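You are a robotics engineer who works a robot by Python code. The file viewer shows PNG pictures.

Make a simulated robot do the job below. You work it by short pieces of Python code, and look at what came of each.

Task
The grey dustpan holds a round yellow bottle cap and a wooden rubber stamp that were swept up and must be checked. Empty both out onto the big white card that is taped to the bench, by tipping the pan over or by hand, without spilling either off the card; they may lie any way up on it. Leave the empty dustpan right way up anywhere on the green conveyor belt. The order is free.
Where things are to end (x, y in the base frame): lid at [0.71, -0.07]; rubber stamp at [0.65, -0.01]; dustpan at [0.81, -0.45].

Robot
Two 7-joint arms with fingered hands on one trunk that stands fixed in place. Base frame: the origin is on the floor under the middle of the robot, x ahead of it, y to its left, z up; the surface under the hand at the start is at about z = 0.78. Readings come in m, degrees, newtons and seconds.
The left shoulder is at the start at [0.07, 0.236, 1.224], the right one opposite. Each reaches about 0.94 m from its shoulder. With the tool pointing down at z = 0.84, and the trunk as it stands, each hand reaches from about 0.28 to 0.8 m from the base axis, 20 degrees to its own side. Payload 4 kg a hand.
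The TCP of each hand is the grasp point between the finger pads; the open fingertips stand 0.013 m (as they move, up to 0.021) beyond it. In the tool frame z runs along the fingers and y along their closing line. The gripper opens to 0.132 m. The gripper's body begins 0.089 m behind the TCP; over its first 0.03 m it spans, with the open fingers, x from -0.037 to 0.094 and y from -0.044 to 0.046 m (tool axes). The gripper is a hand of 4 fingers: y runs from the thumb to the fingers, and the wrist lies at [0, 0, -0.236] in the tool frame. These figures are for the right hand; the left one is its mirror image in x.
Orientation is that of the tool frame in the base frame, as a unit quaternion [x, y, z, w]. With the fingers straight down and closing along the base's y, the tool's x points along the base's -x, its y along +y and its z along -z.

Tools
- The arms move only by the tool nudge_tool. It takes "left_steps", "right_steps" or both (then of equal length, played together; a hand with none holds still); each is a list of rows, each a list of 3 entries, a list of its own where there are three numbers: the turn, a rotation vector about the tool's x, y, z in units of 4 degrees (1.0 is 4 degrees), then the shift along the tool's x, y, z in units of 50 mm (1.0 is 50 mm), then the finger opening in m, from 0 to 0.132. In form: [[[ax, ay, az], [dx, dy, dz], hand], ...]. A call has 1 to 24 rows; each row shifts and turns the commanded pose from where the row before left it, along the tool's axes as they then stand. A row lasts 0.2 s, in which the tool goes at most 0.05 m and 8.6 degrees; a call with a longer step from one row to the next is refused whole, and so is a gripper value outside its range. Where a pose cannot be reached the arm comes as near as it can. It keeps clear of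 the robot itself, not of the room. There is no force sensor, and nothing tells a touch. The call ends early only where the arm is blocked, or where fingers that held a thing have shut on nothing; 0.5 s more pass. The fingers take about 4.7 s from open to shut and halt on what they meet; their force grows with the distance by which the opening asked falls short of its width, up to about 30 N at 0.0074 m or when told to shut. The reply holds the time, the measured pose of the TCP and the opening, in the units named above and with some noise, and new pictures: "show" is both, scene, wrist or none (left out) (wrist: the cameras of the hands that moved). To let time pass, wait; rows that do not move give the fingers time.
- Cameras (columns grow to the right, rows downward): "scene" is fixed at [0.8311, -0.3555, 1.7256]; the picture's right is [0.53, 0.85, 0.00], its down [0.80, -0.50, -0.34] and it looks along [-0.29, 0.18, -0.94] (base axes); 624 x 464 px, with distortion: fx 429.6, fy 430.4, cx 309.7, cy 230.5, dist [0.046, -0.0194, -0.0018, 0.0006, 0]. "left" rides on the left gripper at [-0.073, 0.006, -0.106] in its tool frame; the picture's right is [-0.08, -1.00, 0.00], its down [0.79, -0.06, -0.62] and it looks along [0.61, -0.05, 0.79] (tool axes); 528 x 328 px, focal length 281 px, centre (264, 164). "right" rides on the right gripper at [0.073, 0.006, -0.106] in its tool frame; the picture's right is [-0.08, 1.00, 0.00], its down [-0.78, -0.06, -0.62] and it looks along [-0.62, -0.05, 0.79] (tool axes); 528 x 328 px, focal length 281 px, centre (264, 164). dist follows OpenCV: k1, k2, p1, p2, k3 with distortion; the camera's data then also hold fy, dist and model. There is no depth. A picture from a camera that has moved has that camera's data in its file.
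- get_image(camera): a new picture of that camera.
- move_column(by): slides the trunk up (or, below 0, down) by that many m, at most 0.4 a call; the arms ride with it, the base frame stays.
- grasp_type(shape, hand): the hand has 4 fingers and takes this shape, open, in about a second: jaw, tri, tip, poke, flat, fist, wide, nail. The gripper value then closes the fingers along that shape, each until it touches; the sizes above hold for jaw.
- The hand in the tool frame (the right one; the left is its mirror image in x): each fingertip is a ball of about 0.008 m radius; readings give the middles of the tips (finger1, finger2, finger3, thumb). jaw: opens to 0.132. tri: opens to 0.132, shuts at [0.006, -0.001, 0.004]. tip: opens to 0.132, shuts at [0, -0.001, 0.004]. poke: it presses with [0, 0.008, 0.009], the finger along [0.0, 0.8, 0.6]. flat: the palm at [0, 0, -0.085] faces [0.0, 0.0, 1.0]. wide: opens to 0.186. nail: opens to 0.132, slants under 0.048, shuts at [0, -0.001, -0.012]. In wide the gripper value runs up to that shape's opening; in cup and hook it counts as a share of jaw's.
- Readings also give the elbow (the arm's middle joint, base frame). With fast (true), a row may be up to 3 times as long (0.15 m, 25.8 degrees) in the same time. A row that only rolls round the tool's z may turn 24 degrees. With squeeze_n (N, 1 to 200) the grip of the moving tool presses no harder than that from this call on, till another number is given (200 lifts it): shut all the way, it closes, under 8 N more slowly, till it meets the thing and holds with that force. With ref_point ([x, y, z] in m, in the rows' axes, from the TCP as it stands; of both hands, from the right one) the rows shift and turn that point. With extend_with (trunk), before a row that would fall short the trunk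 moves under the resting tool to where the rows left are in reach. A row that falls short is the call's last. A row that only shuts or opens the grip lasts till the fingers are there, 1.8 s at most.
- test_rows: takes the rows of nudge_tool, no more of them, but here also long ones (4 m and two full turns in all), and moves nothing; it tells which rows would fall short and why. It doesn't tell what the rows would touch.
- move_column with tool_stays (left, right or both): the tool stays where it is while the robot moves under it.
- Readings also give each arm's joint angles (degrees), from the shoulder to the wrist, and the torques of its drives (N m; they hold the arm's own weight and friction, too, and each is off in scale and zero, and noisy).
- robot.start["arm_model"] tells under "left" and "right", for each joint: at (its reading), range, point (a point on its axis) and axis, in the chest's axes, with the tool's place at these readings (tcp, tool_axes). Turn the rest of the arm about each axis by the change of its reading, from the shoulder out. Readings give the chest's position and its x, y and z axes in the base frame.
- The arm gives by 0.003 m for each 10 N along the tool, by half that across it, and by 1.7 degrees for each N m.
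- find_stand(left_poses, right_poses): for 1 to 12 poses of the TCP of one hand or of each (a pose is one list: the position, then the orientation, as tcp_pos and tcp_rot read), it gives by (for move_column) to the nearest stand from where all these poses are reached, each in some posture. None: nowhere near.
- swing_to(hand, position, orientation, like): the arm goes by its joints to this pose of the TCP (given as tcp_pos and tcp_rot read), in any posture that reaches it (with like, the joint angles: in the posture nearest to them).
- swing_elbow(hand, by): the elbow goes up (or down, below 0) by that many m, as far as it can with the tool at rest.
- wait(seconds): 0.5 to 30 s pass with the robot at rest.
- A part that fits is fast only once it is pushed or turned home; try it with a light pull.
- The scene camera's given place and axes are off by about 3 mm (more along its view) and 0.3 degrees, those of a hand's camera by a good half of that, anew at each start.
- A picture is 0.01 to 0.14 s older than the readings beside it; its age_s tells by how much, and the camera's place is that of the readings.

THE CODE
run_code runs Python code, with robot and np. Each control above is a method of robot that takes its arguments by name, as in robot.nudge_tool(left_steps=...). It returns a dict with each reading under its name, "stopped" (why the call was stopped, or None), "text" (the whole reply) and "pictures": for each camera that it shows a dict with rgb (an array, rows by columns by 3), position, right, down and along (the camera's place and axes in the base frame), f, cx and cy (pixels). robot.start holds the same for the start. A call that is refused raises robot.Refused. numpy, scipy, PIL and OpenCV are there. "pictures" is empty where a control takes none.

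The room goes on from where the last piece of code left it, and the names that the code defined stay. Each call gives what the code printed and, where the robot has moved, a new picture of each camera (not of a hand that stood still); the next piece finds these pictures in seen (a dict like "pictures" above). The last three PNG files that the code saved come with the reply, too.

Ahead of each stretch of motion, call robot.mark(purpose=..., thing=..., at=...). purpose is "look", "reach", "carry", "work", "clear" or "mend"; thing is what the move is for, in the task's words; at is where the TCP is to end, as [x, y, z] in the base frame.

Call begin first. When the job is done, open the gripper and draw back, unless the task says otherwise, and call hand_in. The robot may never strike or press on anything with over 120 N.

Request:
begin()

```text
The code runs in /workdir/runs/start0.
clock: 0.0
left_tcp_pos: [0.4839, 0.0262, 1.1156]
left_tcp_rot: [0.0, 1.0, 0.001, -0.001]
left_grip_width: 0.1317
left_shape: jaw
left_fingertips: [[-0.0229, 0.0743, 0.005], [0.0005, 0.0739, 0.0045], [0.0229, 0.074, 0.0044], [0.0, -0.0758, 0.0039]]
left_joint angles: [133.9, 12.4, -111.0, 98.8, -73.1, 40.5, -95.5]
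left_joint torques: [18.43, 2.64, 7.09, -4.62, -0.02, 0.1, -0.06]
left_elbow: [0.3276, 0.2828, 1.4549]
right_tcp_pos: [0.5355, -0.3934, 1.0448]
right_tcp_rot: [0.0, 1.0, 0.001, -0.001]
right_grip_width: 0.1318
right_shape: jaw
right_fingertips: [[0.0232, 0.0739, 0.0049], [0.0005, 0.0731, 0.005], [-0.0239, 0.0739, 0.0059], [-0.0002, -0.0755, 0.0042]]
right_joint angles: [-32.6, 142.1, 20.1, 98.2, -57.9, 37.6, 44.1]
right_joint torques: [15.9, 7.97, 6.09, -4.96, 0.06, -0.01, 0.16]
right_elbow: [0.2452, -0.441, 1.4488]
trunk travel left (down, up): [-0.703, 0.237]
chest position: [0.0049, -0.0013, 1.2231]
chest axes: [[1.0, 0.0002, -0.0035], [-0.0002, 1.0, 0.0012], [0.0035, -0.0012, 1.0]]
at 0 s; pictures: scene, right, left
```

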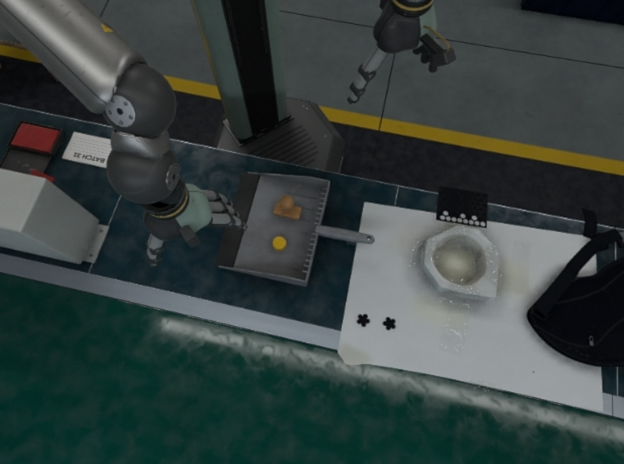

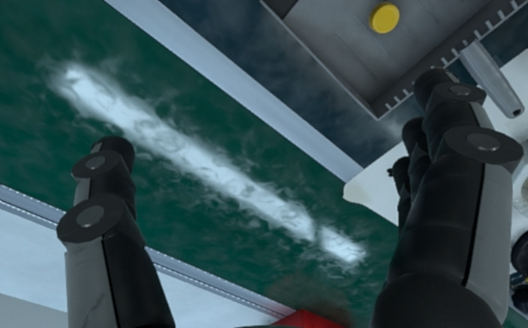

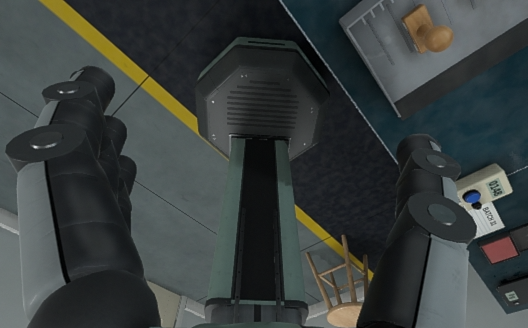

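```python
import numpy as np, cv2
from PIL import Image
S=robot.start
print(S.keys())
for k,p in S['pictures'].items():
    print(k,{a:(b if a!='rgb' else b.shape) for a,b in p.items()})
print(S['arm_model'])
def up(p,name,box=None,s=3):
    im=Image.fromarray(np.asarray(p['rgb']).astype('uint8'))
    if box: im=im.crop(box)
    im.resize((im.width*s,im.height*s),Image.BICUBIC).save(name)
up(S['pictures']['scene'],'a.png',(200,150,520,400),4)
up(S['pictures']['right'],'b.png',None,3)
up(S['pictures']['left'],'c.png',None,3)
```

```text
dict_keys(['stopped', 'text', 'clock', 'left_tcp_pos', 'left_tcp_rot', 'left_grip_width', 'left_shape', 'left_fingertips', 'left_joint angles', 'left_joint torques', 'left_elbow', 'right_tcp_pos', 'right_tcp_rot', 'right_grip_width', 'right_shape', 'right_fingertips', 'right_joint angles', 'right_joint torques', 'right_elbow', 'trunk travel left (down, up)', 'chest position', 'chest axes', 'pictures', 'arm_model'])
scene {'position': array([ 0.8311, -0.3555,  1.7256]), 'right': array([0.5326, 0.8464, 0.    ]), 'down': array([ 0.7962, -0.5009, -0.3394]), 'along': array([-0.2873,  0.1807, -0.9406]), 'f': 429.6, 'cx': 309.7, 'cy': 230.5, 'fy': 430.4, 'dist': array([ 0.046 , -0.0194, -0.0018,  0.0006,  0.    ]), 'model': 'radial', 'age_s': 0.024, 'rgb': (464, 624, 3)}
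right {'position': array([ 0.4618, -0.388 ,  1.1528]), 'right': array([0.0772, 0.997 , 0.    ]), 'down': array([ 0.7856, -0.0609,  0.6157]), 'along': array([ 0.6138, -0.0475, -0.788 ]), 'f': 281.4, 'cx': 264.0, 'cy': 164.0, 'age_s': 0.047, 'rgb': (328, 528, 3)}
left {'position': array([0.5561, 0.0305, 1.2221]), 'right': array([ 0.0775, -0.997 , -0.001 ]), 'down': array([-0.7838, -0.0616,  0.6179]), 'along': array([-0.6161, -0.0471, -0.7863]), 'f': 281.4, 'cx': 264.0, 'cy': 164.0, 'age_s': 0.053, 'rgb': (328, 528, 3)}
{'left': {'at': [133.88, 12.4, -110.99, 98.76, -73.05, 40.47, -95.52], 'range': [[-66.0, 170.0], [-23.0, 147.0], [-147.0, 147.0], [2.0, 144.0], [-84.0, 84.0], [-115.0, 115.0], [-172.0, 172.0]], 'point': [[0.0657, 0.1637, 0.0003], [0.0657, 0.237, 0.0002], [0.1389, 0.2594, 0.071], [0.3218, 0.2832, 0.2325], [0.4244, 0.0238, 0.1916], [0.4754, 0.0286, 0.1322], [0.4758, 0.0285, 0.0772]], 'axis': [[0.0, -1.0, 0.0012], [-0.6956, 0.0009, 0.7184], [-0.7017, -0.2155, -0.6791], [0.5942, 0.349, -0.7247], [-0.7534, -0.0741, -0.6534], [-0.0963, 0.9953, -0.0018], [-0.006, 0.0013, 1.0]], 'slides': [False, False, False, False, False, False, False], 'tcp': [0.4769, 0.0283, -0.1041], 'tool_axes': [[-1.0, -0.0002, -0.006], [-0.0002, 1.0, -0.0013], [0.006, -0.0013, -1.0]]}, 'right': {'at': [-32.58, 142.11, 20.07, 98.21, -57.85, 37.58, 44.07], 'range': [[-66.0, 170.0], [-23.0, 147.0], [-147.0, 147.0], [2.0, 144.0], [-84.0, 84.0], [-115.0, 115.0], [-172.0, 172.0]], 'point': [[0.0657, -0.1608, 0.0007], [0.0657, -0.2341, 0.0008], [0.1098, -0.298, 0.0703], [0.241, -0.4386, 0.2223], [0.4925, -0.3569, 0.1247], [0.5262, -0.3914, 0.0627], [0.5265, -0.3915, 0.0077]], 'axis': [[0.0, -1.0, 0.0012], [-0.8445, 0.0006, 0.5355], [0.4226, -0.6134, 0.6672], [0.0191, 0.7421, 0.6701], [0.5477, -0.5685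, 0.6139], [0.7184, 0.6956, 0.0032], [0.0059, -0.0014, -1.0]], 'slides': [False, False, False, False, False, False, False], 'tcp': [0.5276, -0.3918, -0.1736], 'tool_axes': [[-1.0, -0.0002, -0.0059], [-0.0002, 1.0, -0.0014], [0.0059, -0.0014, -1.0]]}}
at 0 s; pictures: a.png, b.png, c.png
```

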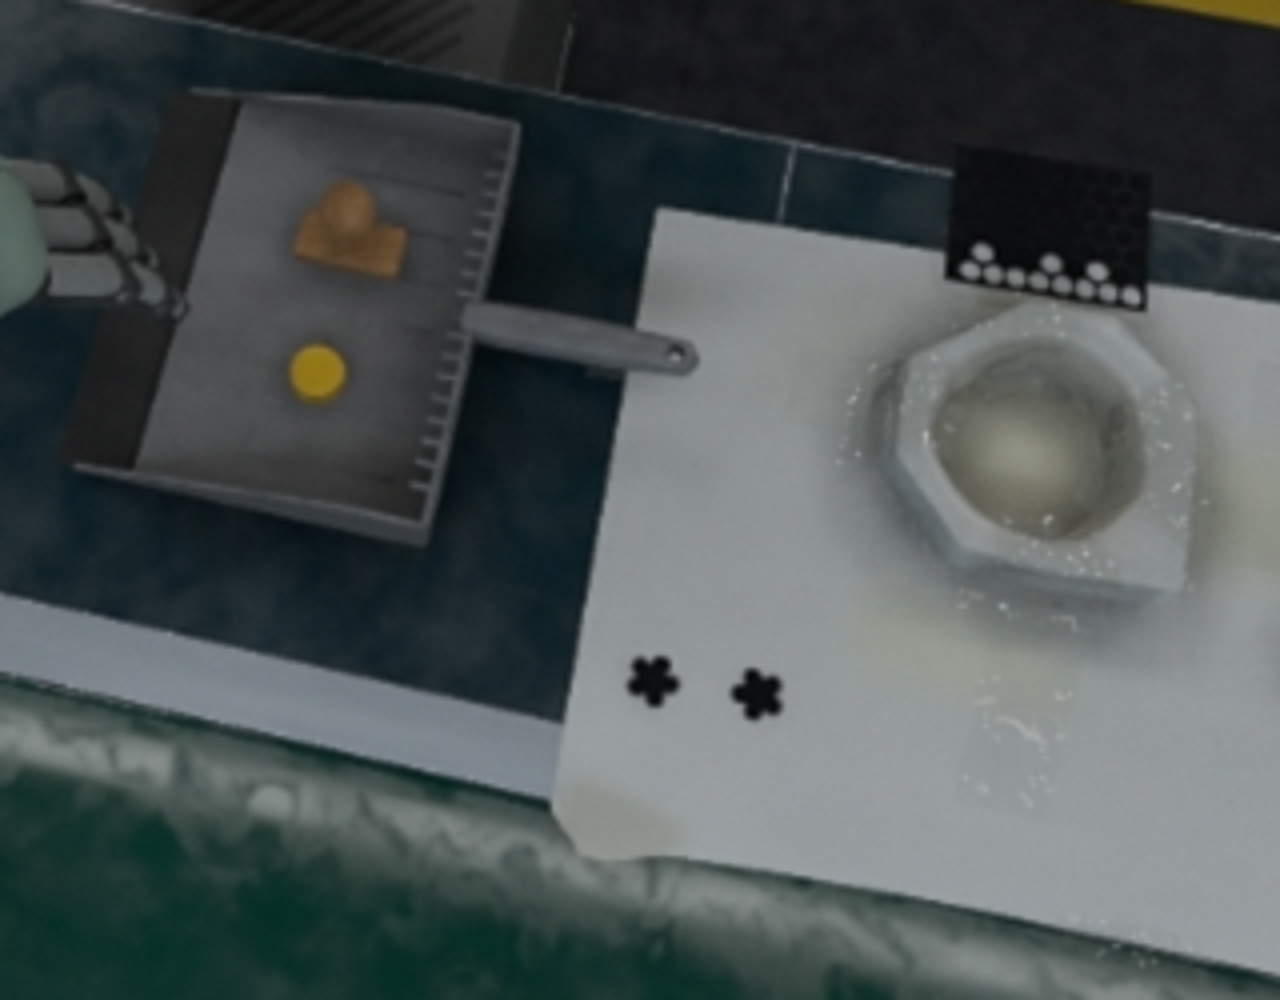

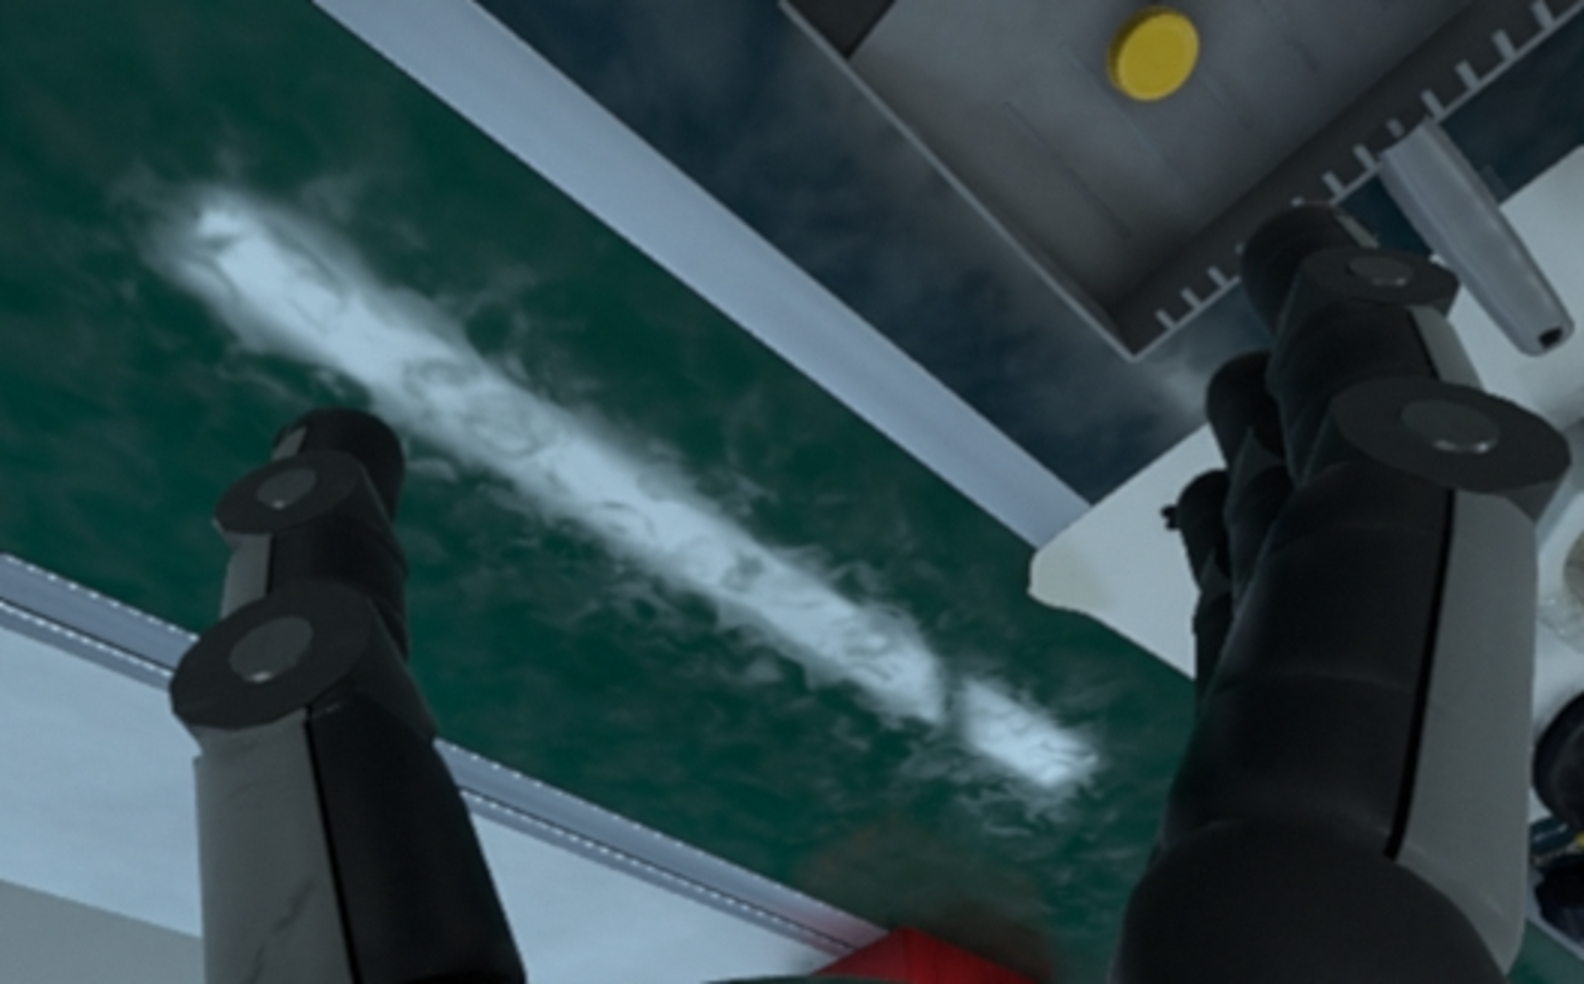

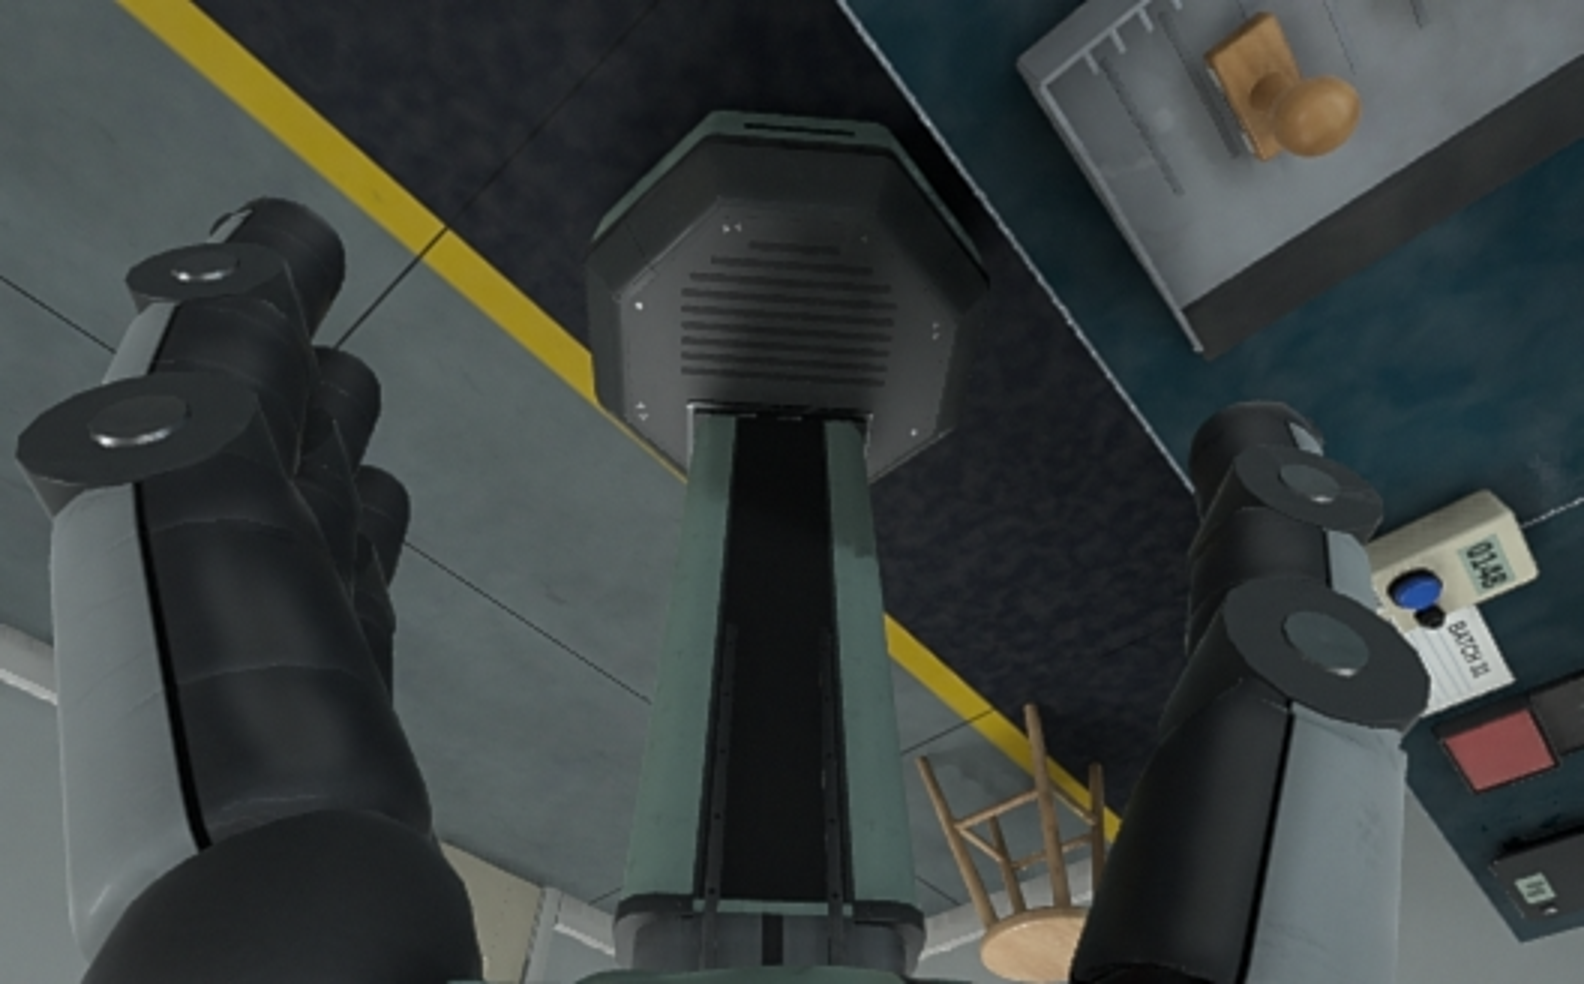

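```python
from scipy.spatial.transform import Rotation as R
np.set_printoptions(precision=4,suppress=True,linewidth=150)
def K_of(p): return np.array([[p['f'],0,p['cx']],[0,p.get('fy',p['f']),p['cy']],[0,0,1.]])
def ray(p,u,v):
    if 'dist' in p:
        x,y=cv2.undistortPoints(np.array([[[u,v]]],float),K_of(p),np.array(p['dist'],float))[0,0]
    else: x,y=(u-p['cx'])/p['f'],(v-p['cy'])/p['f']
    d=np.array(p['along'])+x*np.array(p['right'])+y*np.array(p['down'])
    return np.array(p['position']),d/np.linalg.norm(d)
def onz(p,u,v,z):
    o,d=ray(p,u,v); return o+d*(z-o[2])/d[2]
def proj(p,X):
    X=np.atleast_2d(X).astype(float)-np.array(p['position'])
    c=np.c_[X@np.array(p['right']),X@np.array(p['down']),X@np.array(p['along'])]
    uv,_=cv2.projectPoints(c,np.zeros(3),np.zeros(3),K_of(p),np.array(p.get('dist',np.zeros(5)),float))
    return uv[:,0]
def tri(*obs):
    A=np.zeros((3,3));b=np.zeros(3);rs=[]
    for p,u,v in obs:
        o,d=ray(p,u,v);M=np.eye(3)-np.outer(d,d);A+=M;b+=M@o;rs.append((o,M))
    X=np.linalg.solve(A,b)
    return X,[round(float(np.linalg.norm(M@(X-o))),4) for o,M in rs]
sc,r0,l0=[S['pictures'][k] for k in('scene','right','left')]
def a(u,v): return (sc,200+u/4-.5,150+v/4-.5)
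def b(u,v): return (r0,u/3-.5,v/3-.5)
def c(u,v): return (l0,u/3-.5,v/3-.5)
print('cap',tri(a(317,372),b(1157,54)))
print('stamp knob',tri(a(348,206),c(1316,115)))
print('handle hole',tri(a(676,354),b(1549,336)))
print('handle root',tri(a(470,317),b(1405,140)))
print('back far corner top',tri(a(428,524),b(1133,358)))
print('back near corner top',tri(a(518,124),c(1044,88)))
print('lip near',tri(a(176,90),c(1207,362)))
print('lip near2',tri(a(240,101),c(1185,312)))
print('lip far2',tri(a(134,467),b(848,55)))
print('card corner',tri(a(552,803),b(1034,552)))
print('stamp base c',tri(a(404,230),c(1206,57)), tri(a(396,274),c(1271,12)), tri(a(305,210),c(1262,160)))
for nm,q in dict(card0=a(658,208),card1=a(555,805),knob1=a(652,680),knob2=a(757,693),mortar=a(1040,450)).items():
    print(nm,onz(*q,0.78))
T=np.array([[.71,-.07,.78],[.65,-.01,.78],[.81,-.45,.78]])
print(proj(sc,T))
im=cv2.resize(np.asarray(sc['rgb']).astype('uint8'),None,fx=2.5,fy=2.5,interpolation=cv2.INTER_CUBIC)
im=(255*(im/255.)**0.7).astype('uint8')
for u,v in proj(sc,T): cv2.circle(im,(int(u*2.5),int(v*2.5)),5,(255,0,0),-1)
Image.fromarray(im).save('a.png')
```

```text
cap (array([ 0.5367, -0.2545,  0.8004]), [0.0022, 0.0022])
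stamp knob (array([ 0.4786, -0.1934,  0.8489]), [0.0015, 0.0015])
handle hole (array([ 0.6457, -0.0893,  0.8412]), [0.0031, 0.0031])
handle root (array([ 0.5651, -0.1703,  0.8318]), [0.0029, 0.0029])
back far corner top (array([ 0.6505, -0.2522,  0.829 ]), [0.0032, 0.0032])
back near corner top (array([ 0.4788, -0.0817,  0.8338]), [0.0003, 0.0003])
lip near (array([ 0.3291, -0.2308,  0.7835]), [0.0004, 0.0004])
lip near2 (array([ 0.3614, -0.2026,  0.791 ]), [0.0016, 0.0016])
lip far2 (array([ 0.5289, -0.3697,  0.7986]), [0.0028, 0.0028])
card corner (array([ 0.8027, -0.2705,  0.7843]), [0.0026, 0.0026])
stamp base c (array([ 0.4879, -0.1637,  0.7961]), [0.0017, 0.0017]) (array([ 0.5092, -0.1831,  0.8   ]), [0.0006, 0.0006]) (array([ 0.4465, -0.2068,  0.7982]), [0.0012, 0.0012])
card0 [ 0.5492 -0.0245  0.78  ]
card1 [ 0.8036 -0.2668  0.78  ]
knob1 [ 0.7772 -0.1861  0.78  ]
knob2 [ 0.813  -0.1419  0.78  ]
mortar [0.7875 0.0731 0.78  ]
[[387.8344 266.4824]
 [393.7384 232.0529]
 [264.875  403.5656]]
at 0 s; pictures: a.png
```

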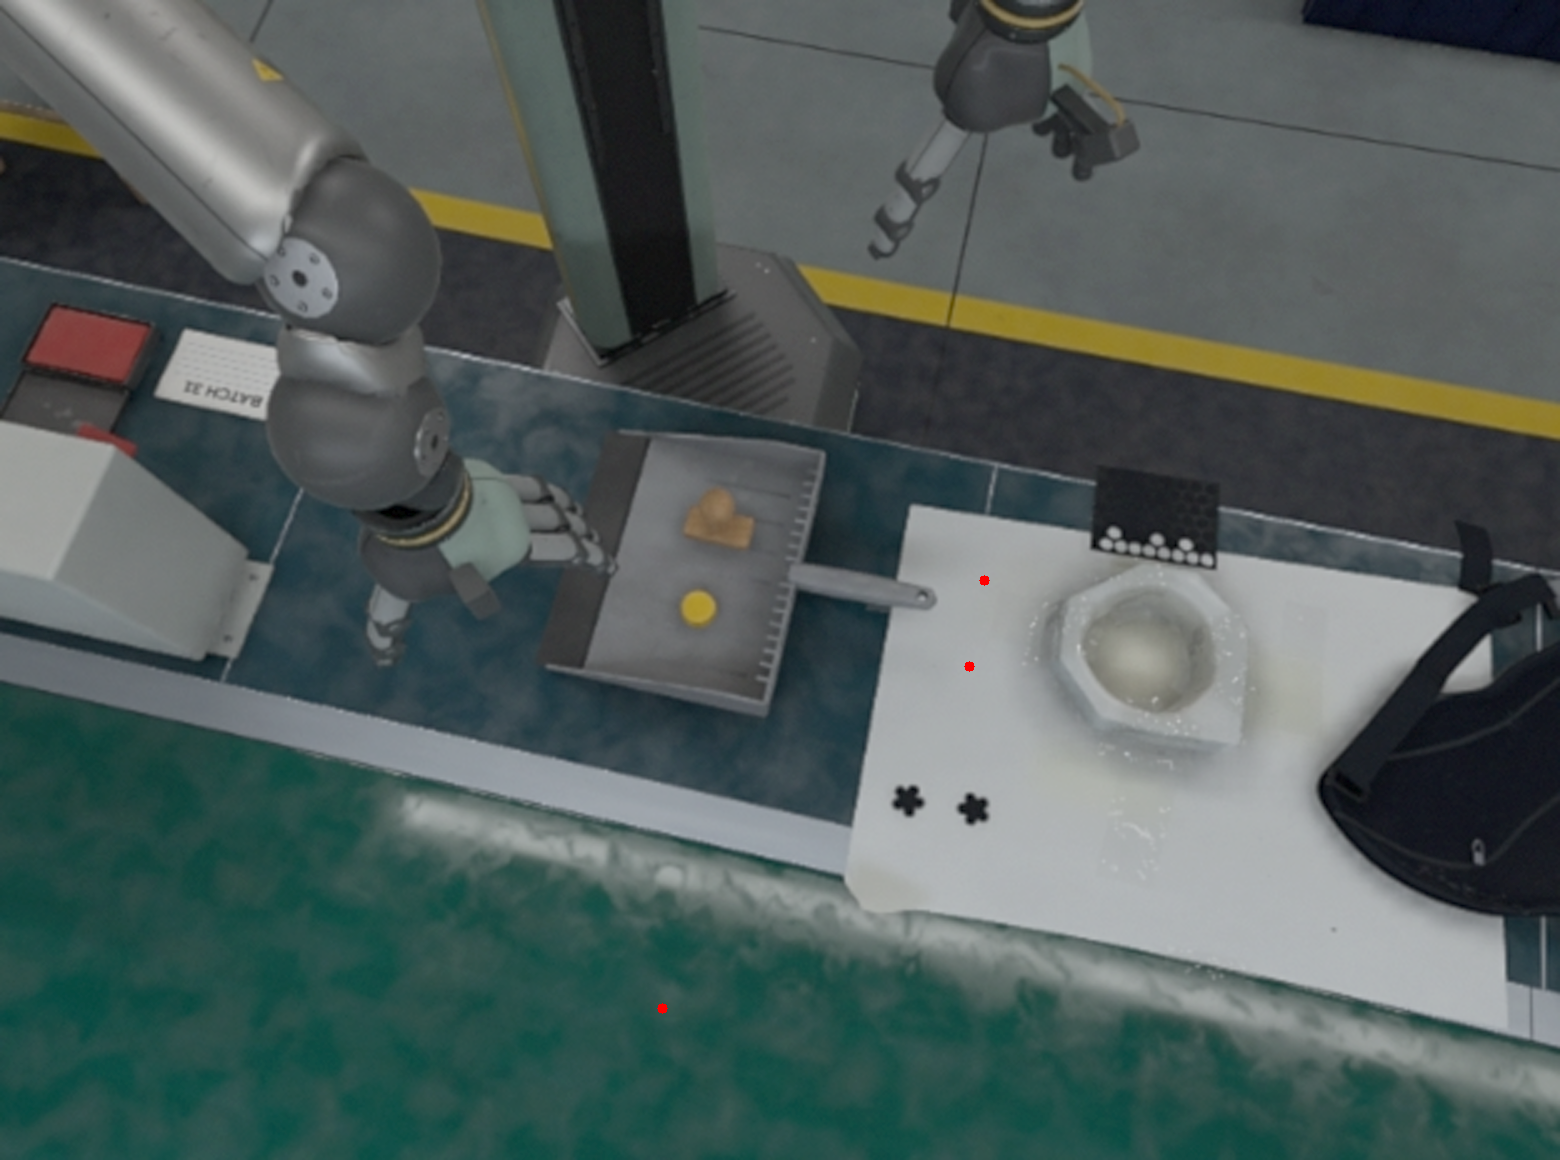

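```python
def avg(cam,n=6):
    ps=[robot.get_image(camera=cam)['pictures'][cam] for _ in range(n)]
    p=dict(ps[-1]); p['rgb']=np.mean([np.asarray(q['rgb'],float) for q in ps],0)
    for k in('position','right','down','along'): p[k]=np.mean([q[k] for q in ps],0)
    return p
scA=avg('scene'); rA=avg('right'); lA=avg('left')
def ortho(p,z,x0,x1,y0,y1,res=0.001,g=0.7,grid=0.05):
    xs=np.arange(x1,x0,-res); ys=np.arange(y1,y0,-res)
    X,Y=np.meshgrid(xs,ys,indexing='ij')
    P=np.c_[X.ravel(),Y.ravel(),np.full(X.size,z)]
    D=P-p['position']; cz=D@p['along']; x=D@p['right']/cz; y=D@p['down']/cz
    if 'dist' in p:
        k1,k2,p1,p2,k3=p['dist']; r2=x*x+y*y; k=1+k1*r2+k2*r2*r2
        x,y=x*k+2*p1*x*y+p2*(r2+2*x*x),y*k+p1*(r2+2*y*y)+2*p2*x*y
    u=(x*p['f']+p['cx']); v=(y*p.get('fy',p['f'])+p['cy']); u[cz<0]=-10
    im=cv2.remap(np.asarray(p['rgb']).astype('float32'),u.reshape(X.shape).astype('float32'),v.reshape(X.shape).astype('float32'),cv2.INTER_CUBIC)
    im=np.ascontiguousarray((255*(np.clip(im,0,255)/255.)**g).astype('uint8'))
    if grid:
        for gx in np.arange(np.ceil(x0/grid)*grid,x1,grid):
            r=int(round((x1-gx)/res)); cv2.putText(im,'%.2f'%gx,(0,r),0,0.4,(255,255,0))
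            for gy in np.arange(np.ceil(y0/grid)*grid,y1,grid):
                cc=int(round((y1-gy)/res)); cv2.drawMarker(im,(cc,r),(255,60,60),0,5)
        for gy in np.arange(np.ceil(y0/grid)*grid,y1,grid):
            cv2.putText(im,'%.2f'%gy,(int((y1-gy)/res)-15,12),0,0.4,(255,255,0))
    return im
Image.fromarray(ortho(scA,0.78,0.2,1.2,-0.8,0.3)).save('a.png')
Image.fromarray(ortho(rA,0.78,0.2,1.2,-0.8,0.3)).save('b.png')
def upg(p,name,box=None,s=3,g=0.7):
    im=(255*(np.clip(np.asarray(p['rgb'],float),0,255)/255.)**g).astype('uint8')
    im=Image.fromarray(im)
    if box: im=im.crop(box)
    im.resize((im.width*s,im.height*s),Image.BICUBIC).save(name)
upg(scA,'c.png',(210,160,390,300),8)
print(np.abs(scA['rgb']-sc['rgb'])[330:,:300].mean(), robot.get_image(camera='scene')['text'])
```

```text
0.6556605859590933 taken
at 0 s; pictures: a.png, b.png, c.png
```

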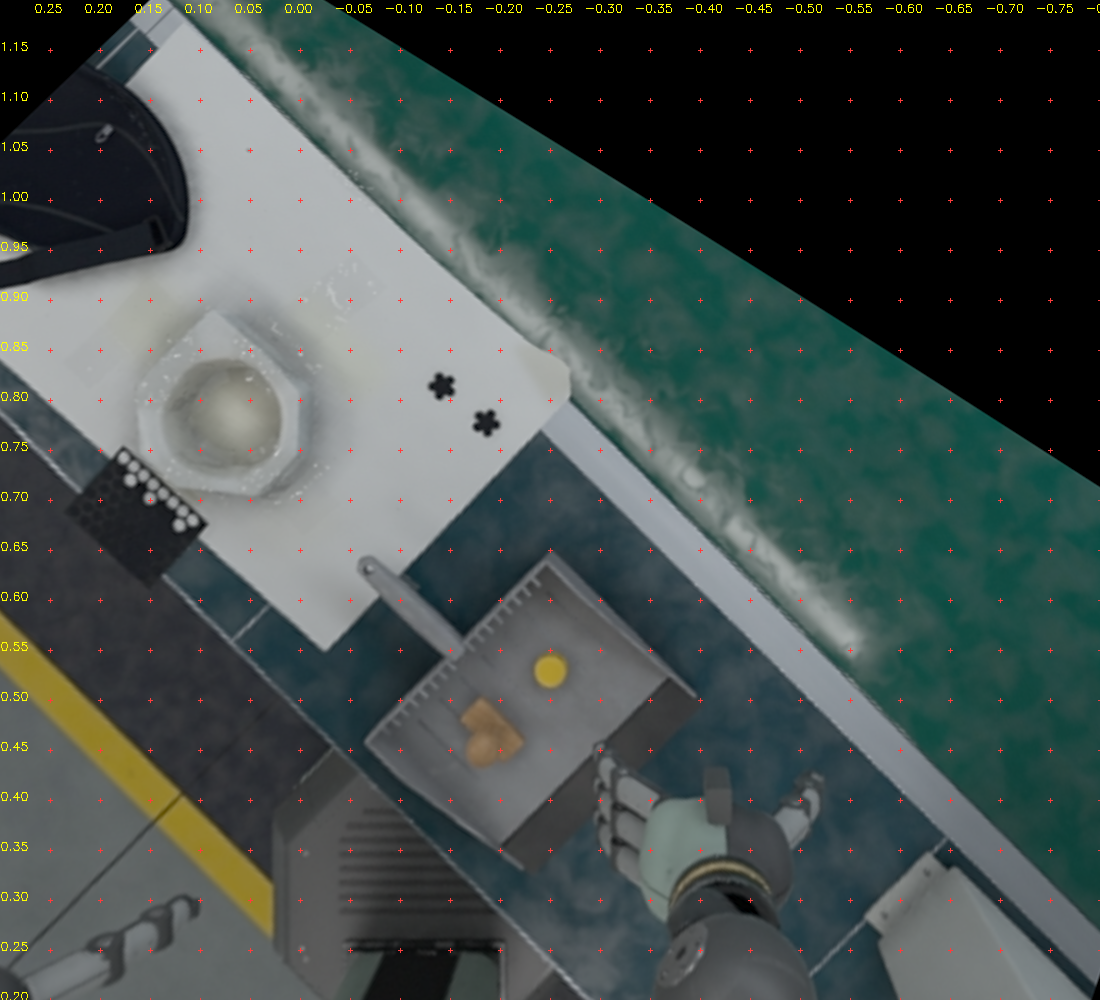

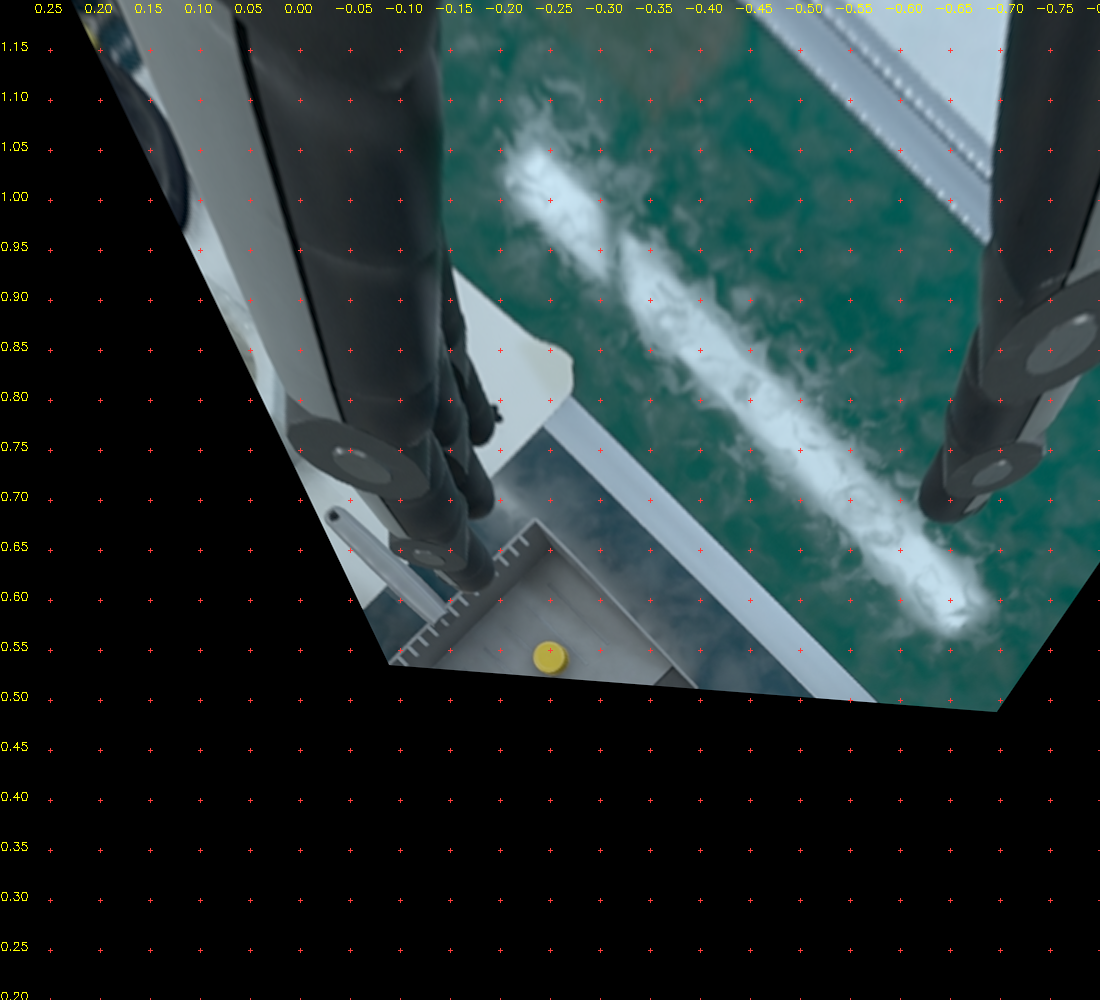

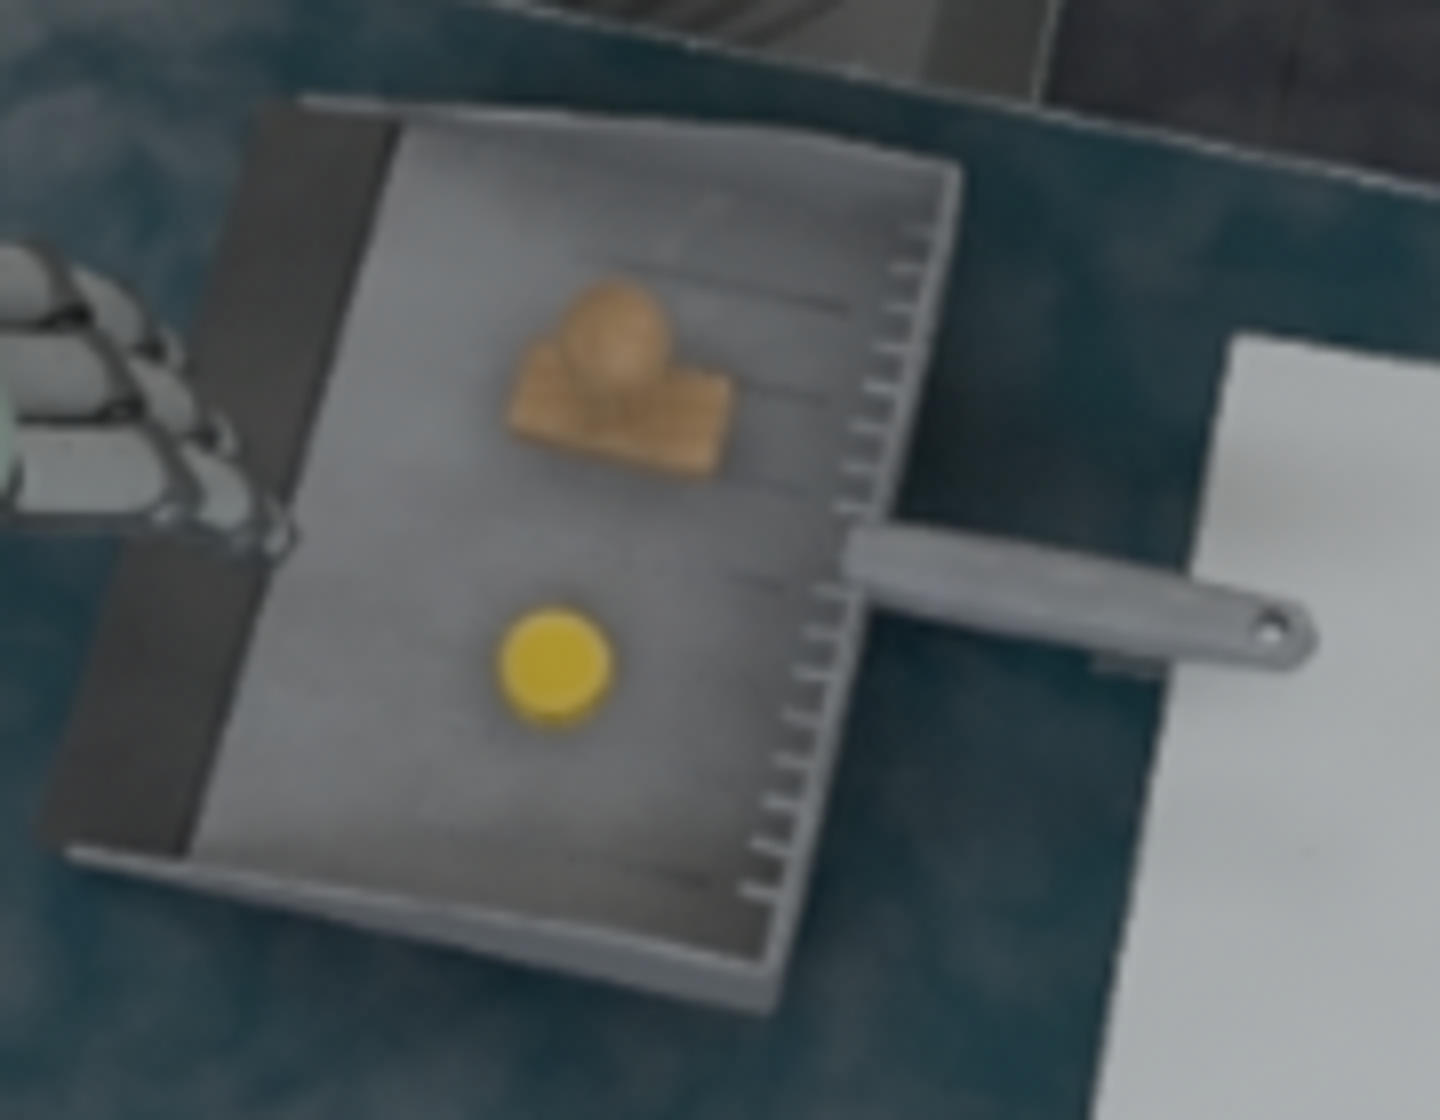

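```python
print('under handle',tri((scA,210+1095/8-.5,160+660/8-.5),b(1488,168)))
R0=R.from_quat([0,1,0,0])
def ori(yaw,pitch=0,roll=0): return R.from_euler('z',yaw,degrees=True)*R0*R.from_euler('y',pitch,degrees=True)*R.from_euler('x',roll,degrees=True)
def P(p,r): return list(map(float,p))+list(map(float,r.as_quat()))
L=[P([.478,-.193,.84],ori(45)),P([.65,-.01,.84],ori(45))]
print(robot.find_stand(left_poses=L)['text'])
for q in [P([.537,-.255,.795],ori(45)),P([.71,-.07,.79],ori(45)),P([.59,-.145,.83],ori(45)),P([.71,-.465,.83],ori(180)),P([.71,-.465,.83],ori(180,12))]:
    print(np.round(q,3),robot.find_stand(right_poses=[q])['text'])
def rows_of(p0,r0_,poses):
    rows=[];p=np.array(p0,float);r=r0_
    for q,rq,g in poses:
        rv=(r.inv()*rq).as_rotvec(degrees=True)/4; d=r.inv().apply(np.array(q)-p)/.05
        rows.append([rv.tolist(),d.tolist(),float(g)]);p=np.array(q,float);r=rq
    return rows
last=S
def cur(h): return np.array(last[h+'_tcp_pos']),R.from_quat(last[h+'_tcp_rot'])
print(robot.test_rows(left_steps=rows_of(*cur('left'),[([.478,-.193,.93],ori(45),.06),([.478,-.193,.84],ori(45),.06),([.478,-.193,.94],ori(45),.06),([.65,-.01,.94],ori(45),.06),([.65,-.01,.84],ori(45),.06),([.65,-.01,.94],ori(45),.06),([.5,.25,1.05],ori(45),.06)]))['text'])
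print(robot.test_rows(right_steps=rows_of(*cur('right'),[([.537,-.255,.88],ori(45),.06),([.537,-.255,.795],ori(45),.06),([.537,-.255,.89],ori(45),.06),([.71,-.07,.89],ori(45),.06),([.71,-.07,.79],ori(45),.06),([.71,-.07,.89],ori(45),.06),([.59,-.145,.89],ori(45),.06),([.59,-.145,.83],ori(45),.06),([.59,-.145,.89],ori(45),.06),([.66,-.3,.89],ori(110),.06),([.71,-.465,.89],ori(175),.06),([.71,-.465,.83],ori(175),.06)]))['text'])
upg(lA,'a.png',(380,0,480,70),12)
upg(rA,'b.png',(350,0,528,130),8)
```

```text
under handle (array([ 0.6037, -0.1082,  0.7791]), [0.0108, 0.0108])
by: -0.1
[ 0.537 -0.255  0.795 -0.383  0.924  0.     0.   ] by: 0.0
[ 0.71  -0.07   0.79  -0.383  0.924  0.     0.   ] by: -0.1
[ 0.59  -0.145  0.83  -0.383  0.924  0.     0.   ] by: 0.0
[ 0.71  -0.465  0.83  -1.     0.     0.     0.   ] by: None
[ 0.71  -0.465  0.83  -0.995  0.    -0.105 -0.   ] by: -0.1
every row is in reach
left fingertips at the last pose, as now bent (base frame): [[0.464, 0.319, 1.046], [0.447, 0.303, 1.046], [0.431, 0.287, 1.046], [0.553, 0.197, 1.047]]
right hand would fall short: row 2, 4, 5, 6, 7, 8, 9, 10, 11, 12 (row 2: joint 1, 2 at its end (1 is at the shoulder); short by 0.051 m and 0.0 degrees; another posture of the arm reaches the last pose; with extend_with the robot looks for a place from which the rows are in reach)
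right fingertips at the last pose, as now bent (base frame): [[0.725, -0.541, 0.827], [0.702, -0.539, 0.827], [0.679, -0.537, 0.827], [0.715, -0.39, 0.828]]
at 0 s; pictures: scene, a.png, b.png
```

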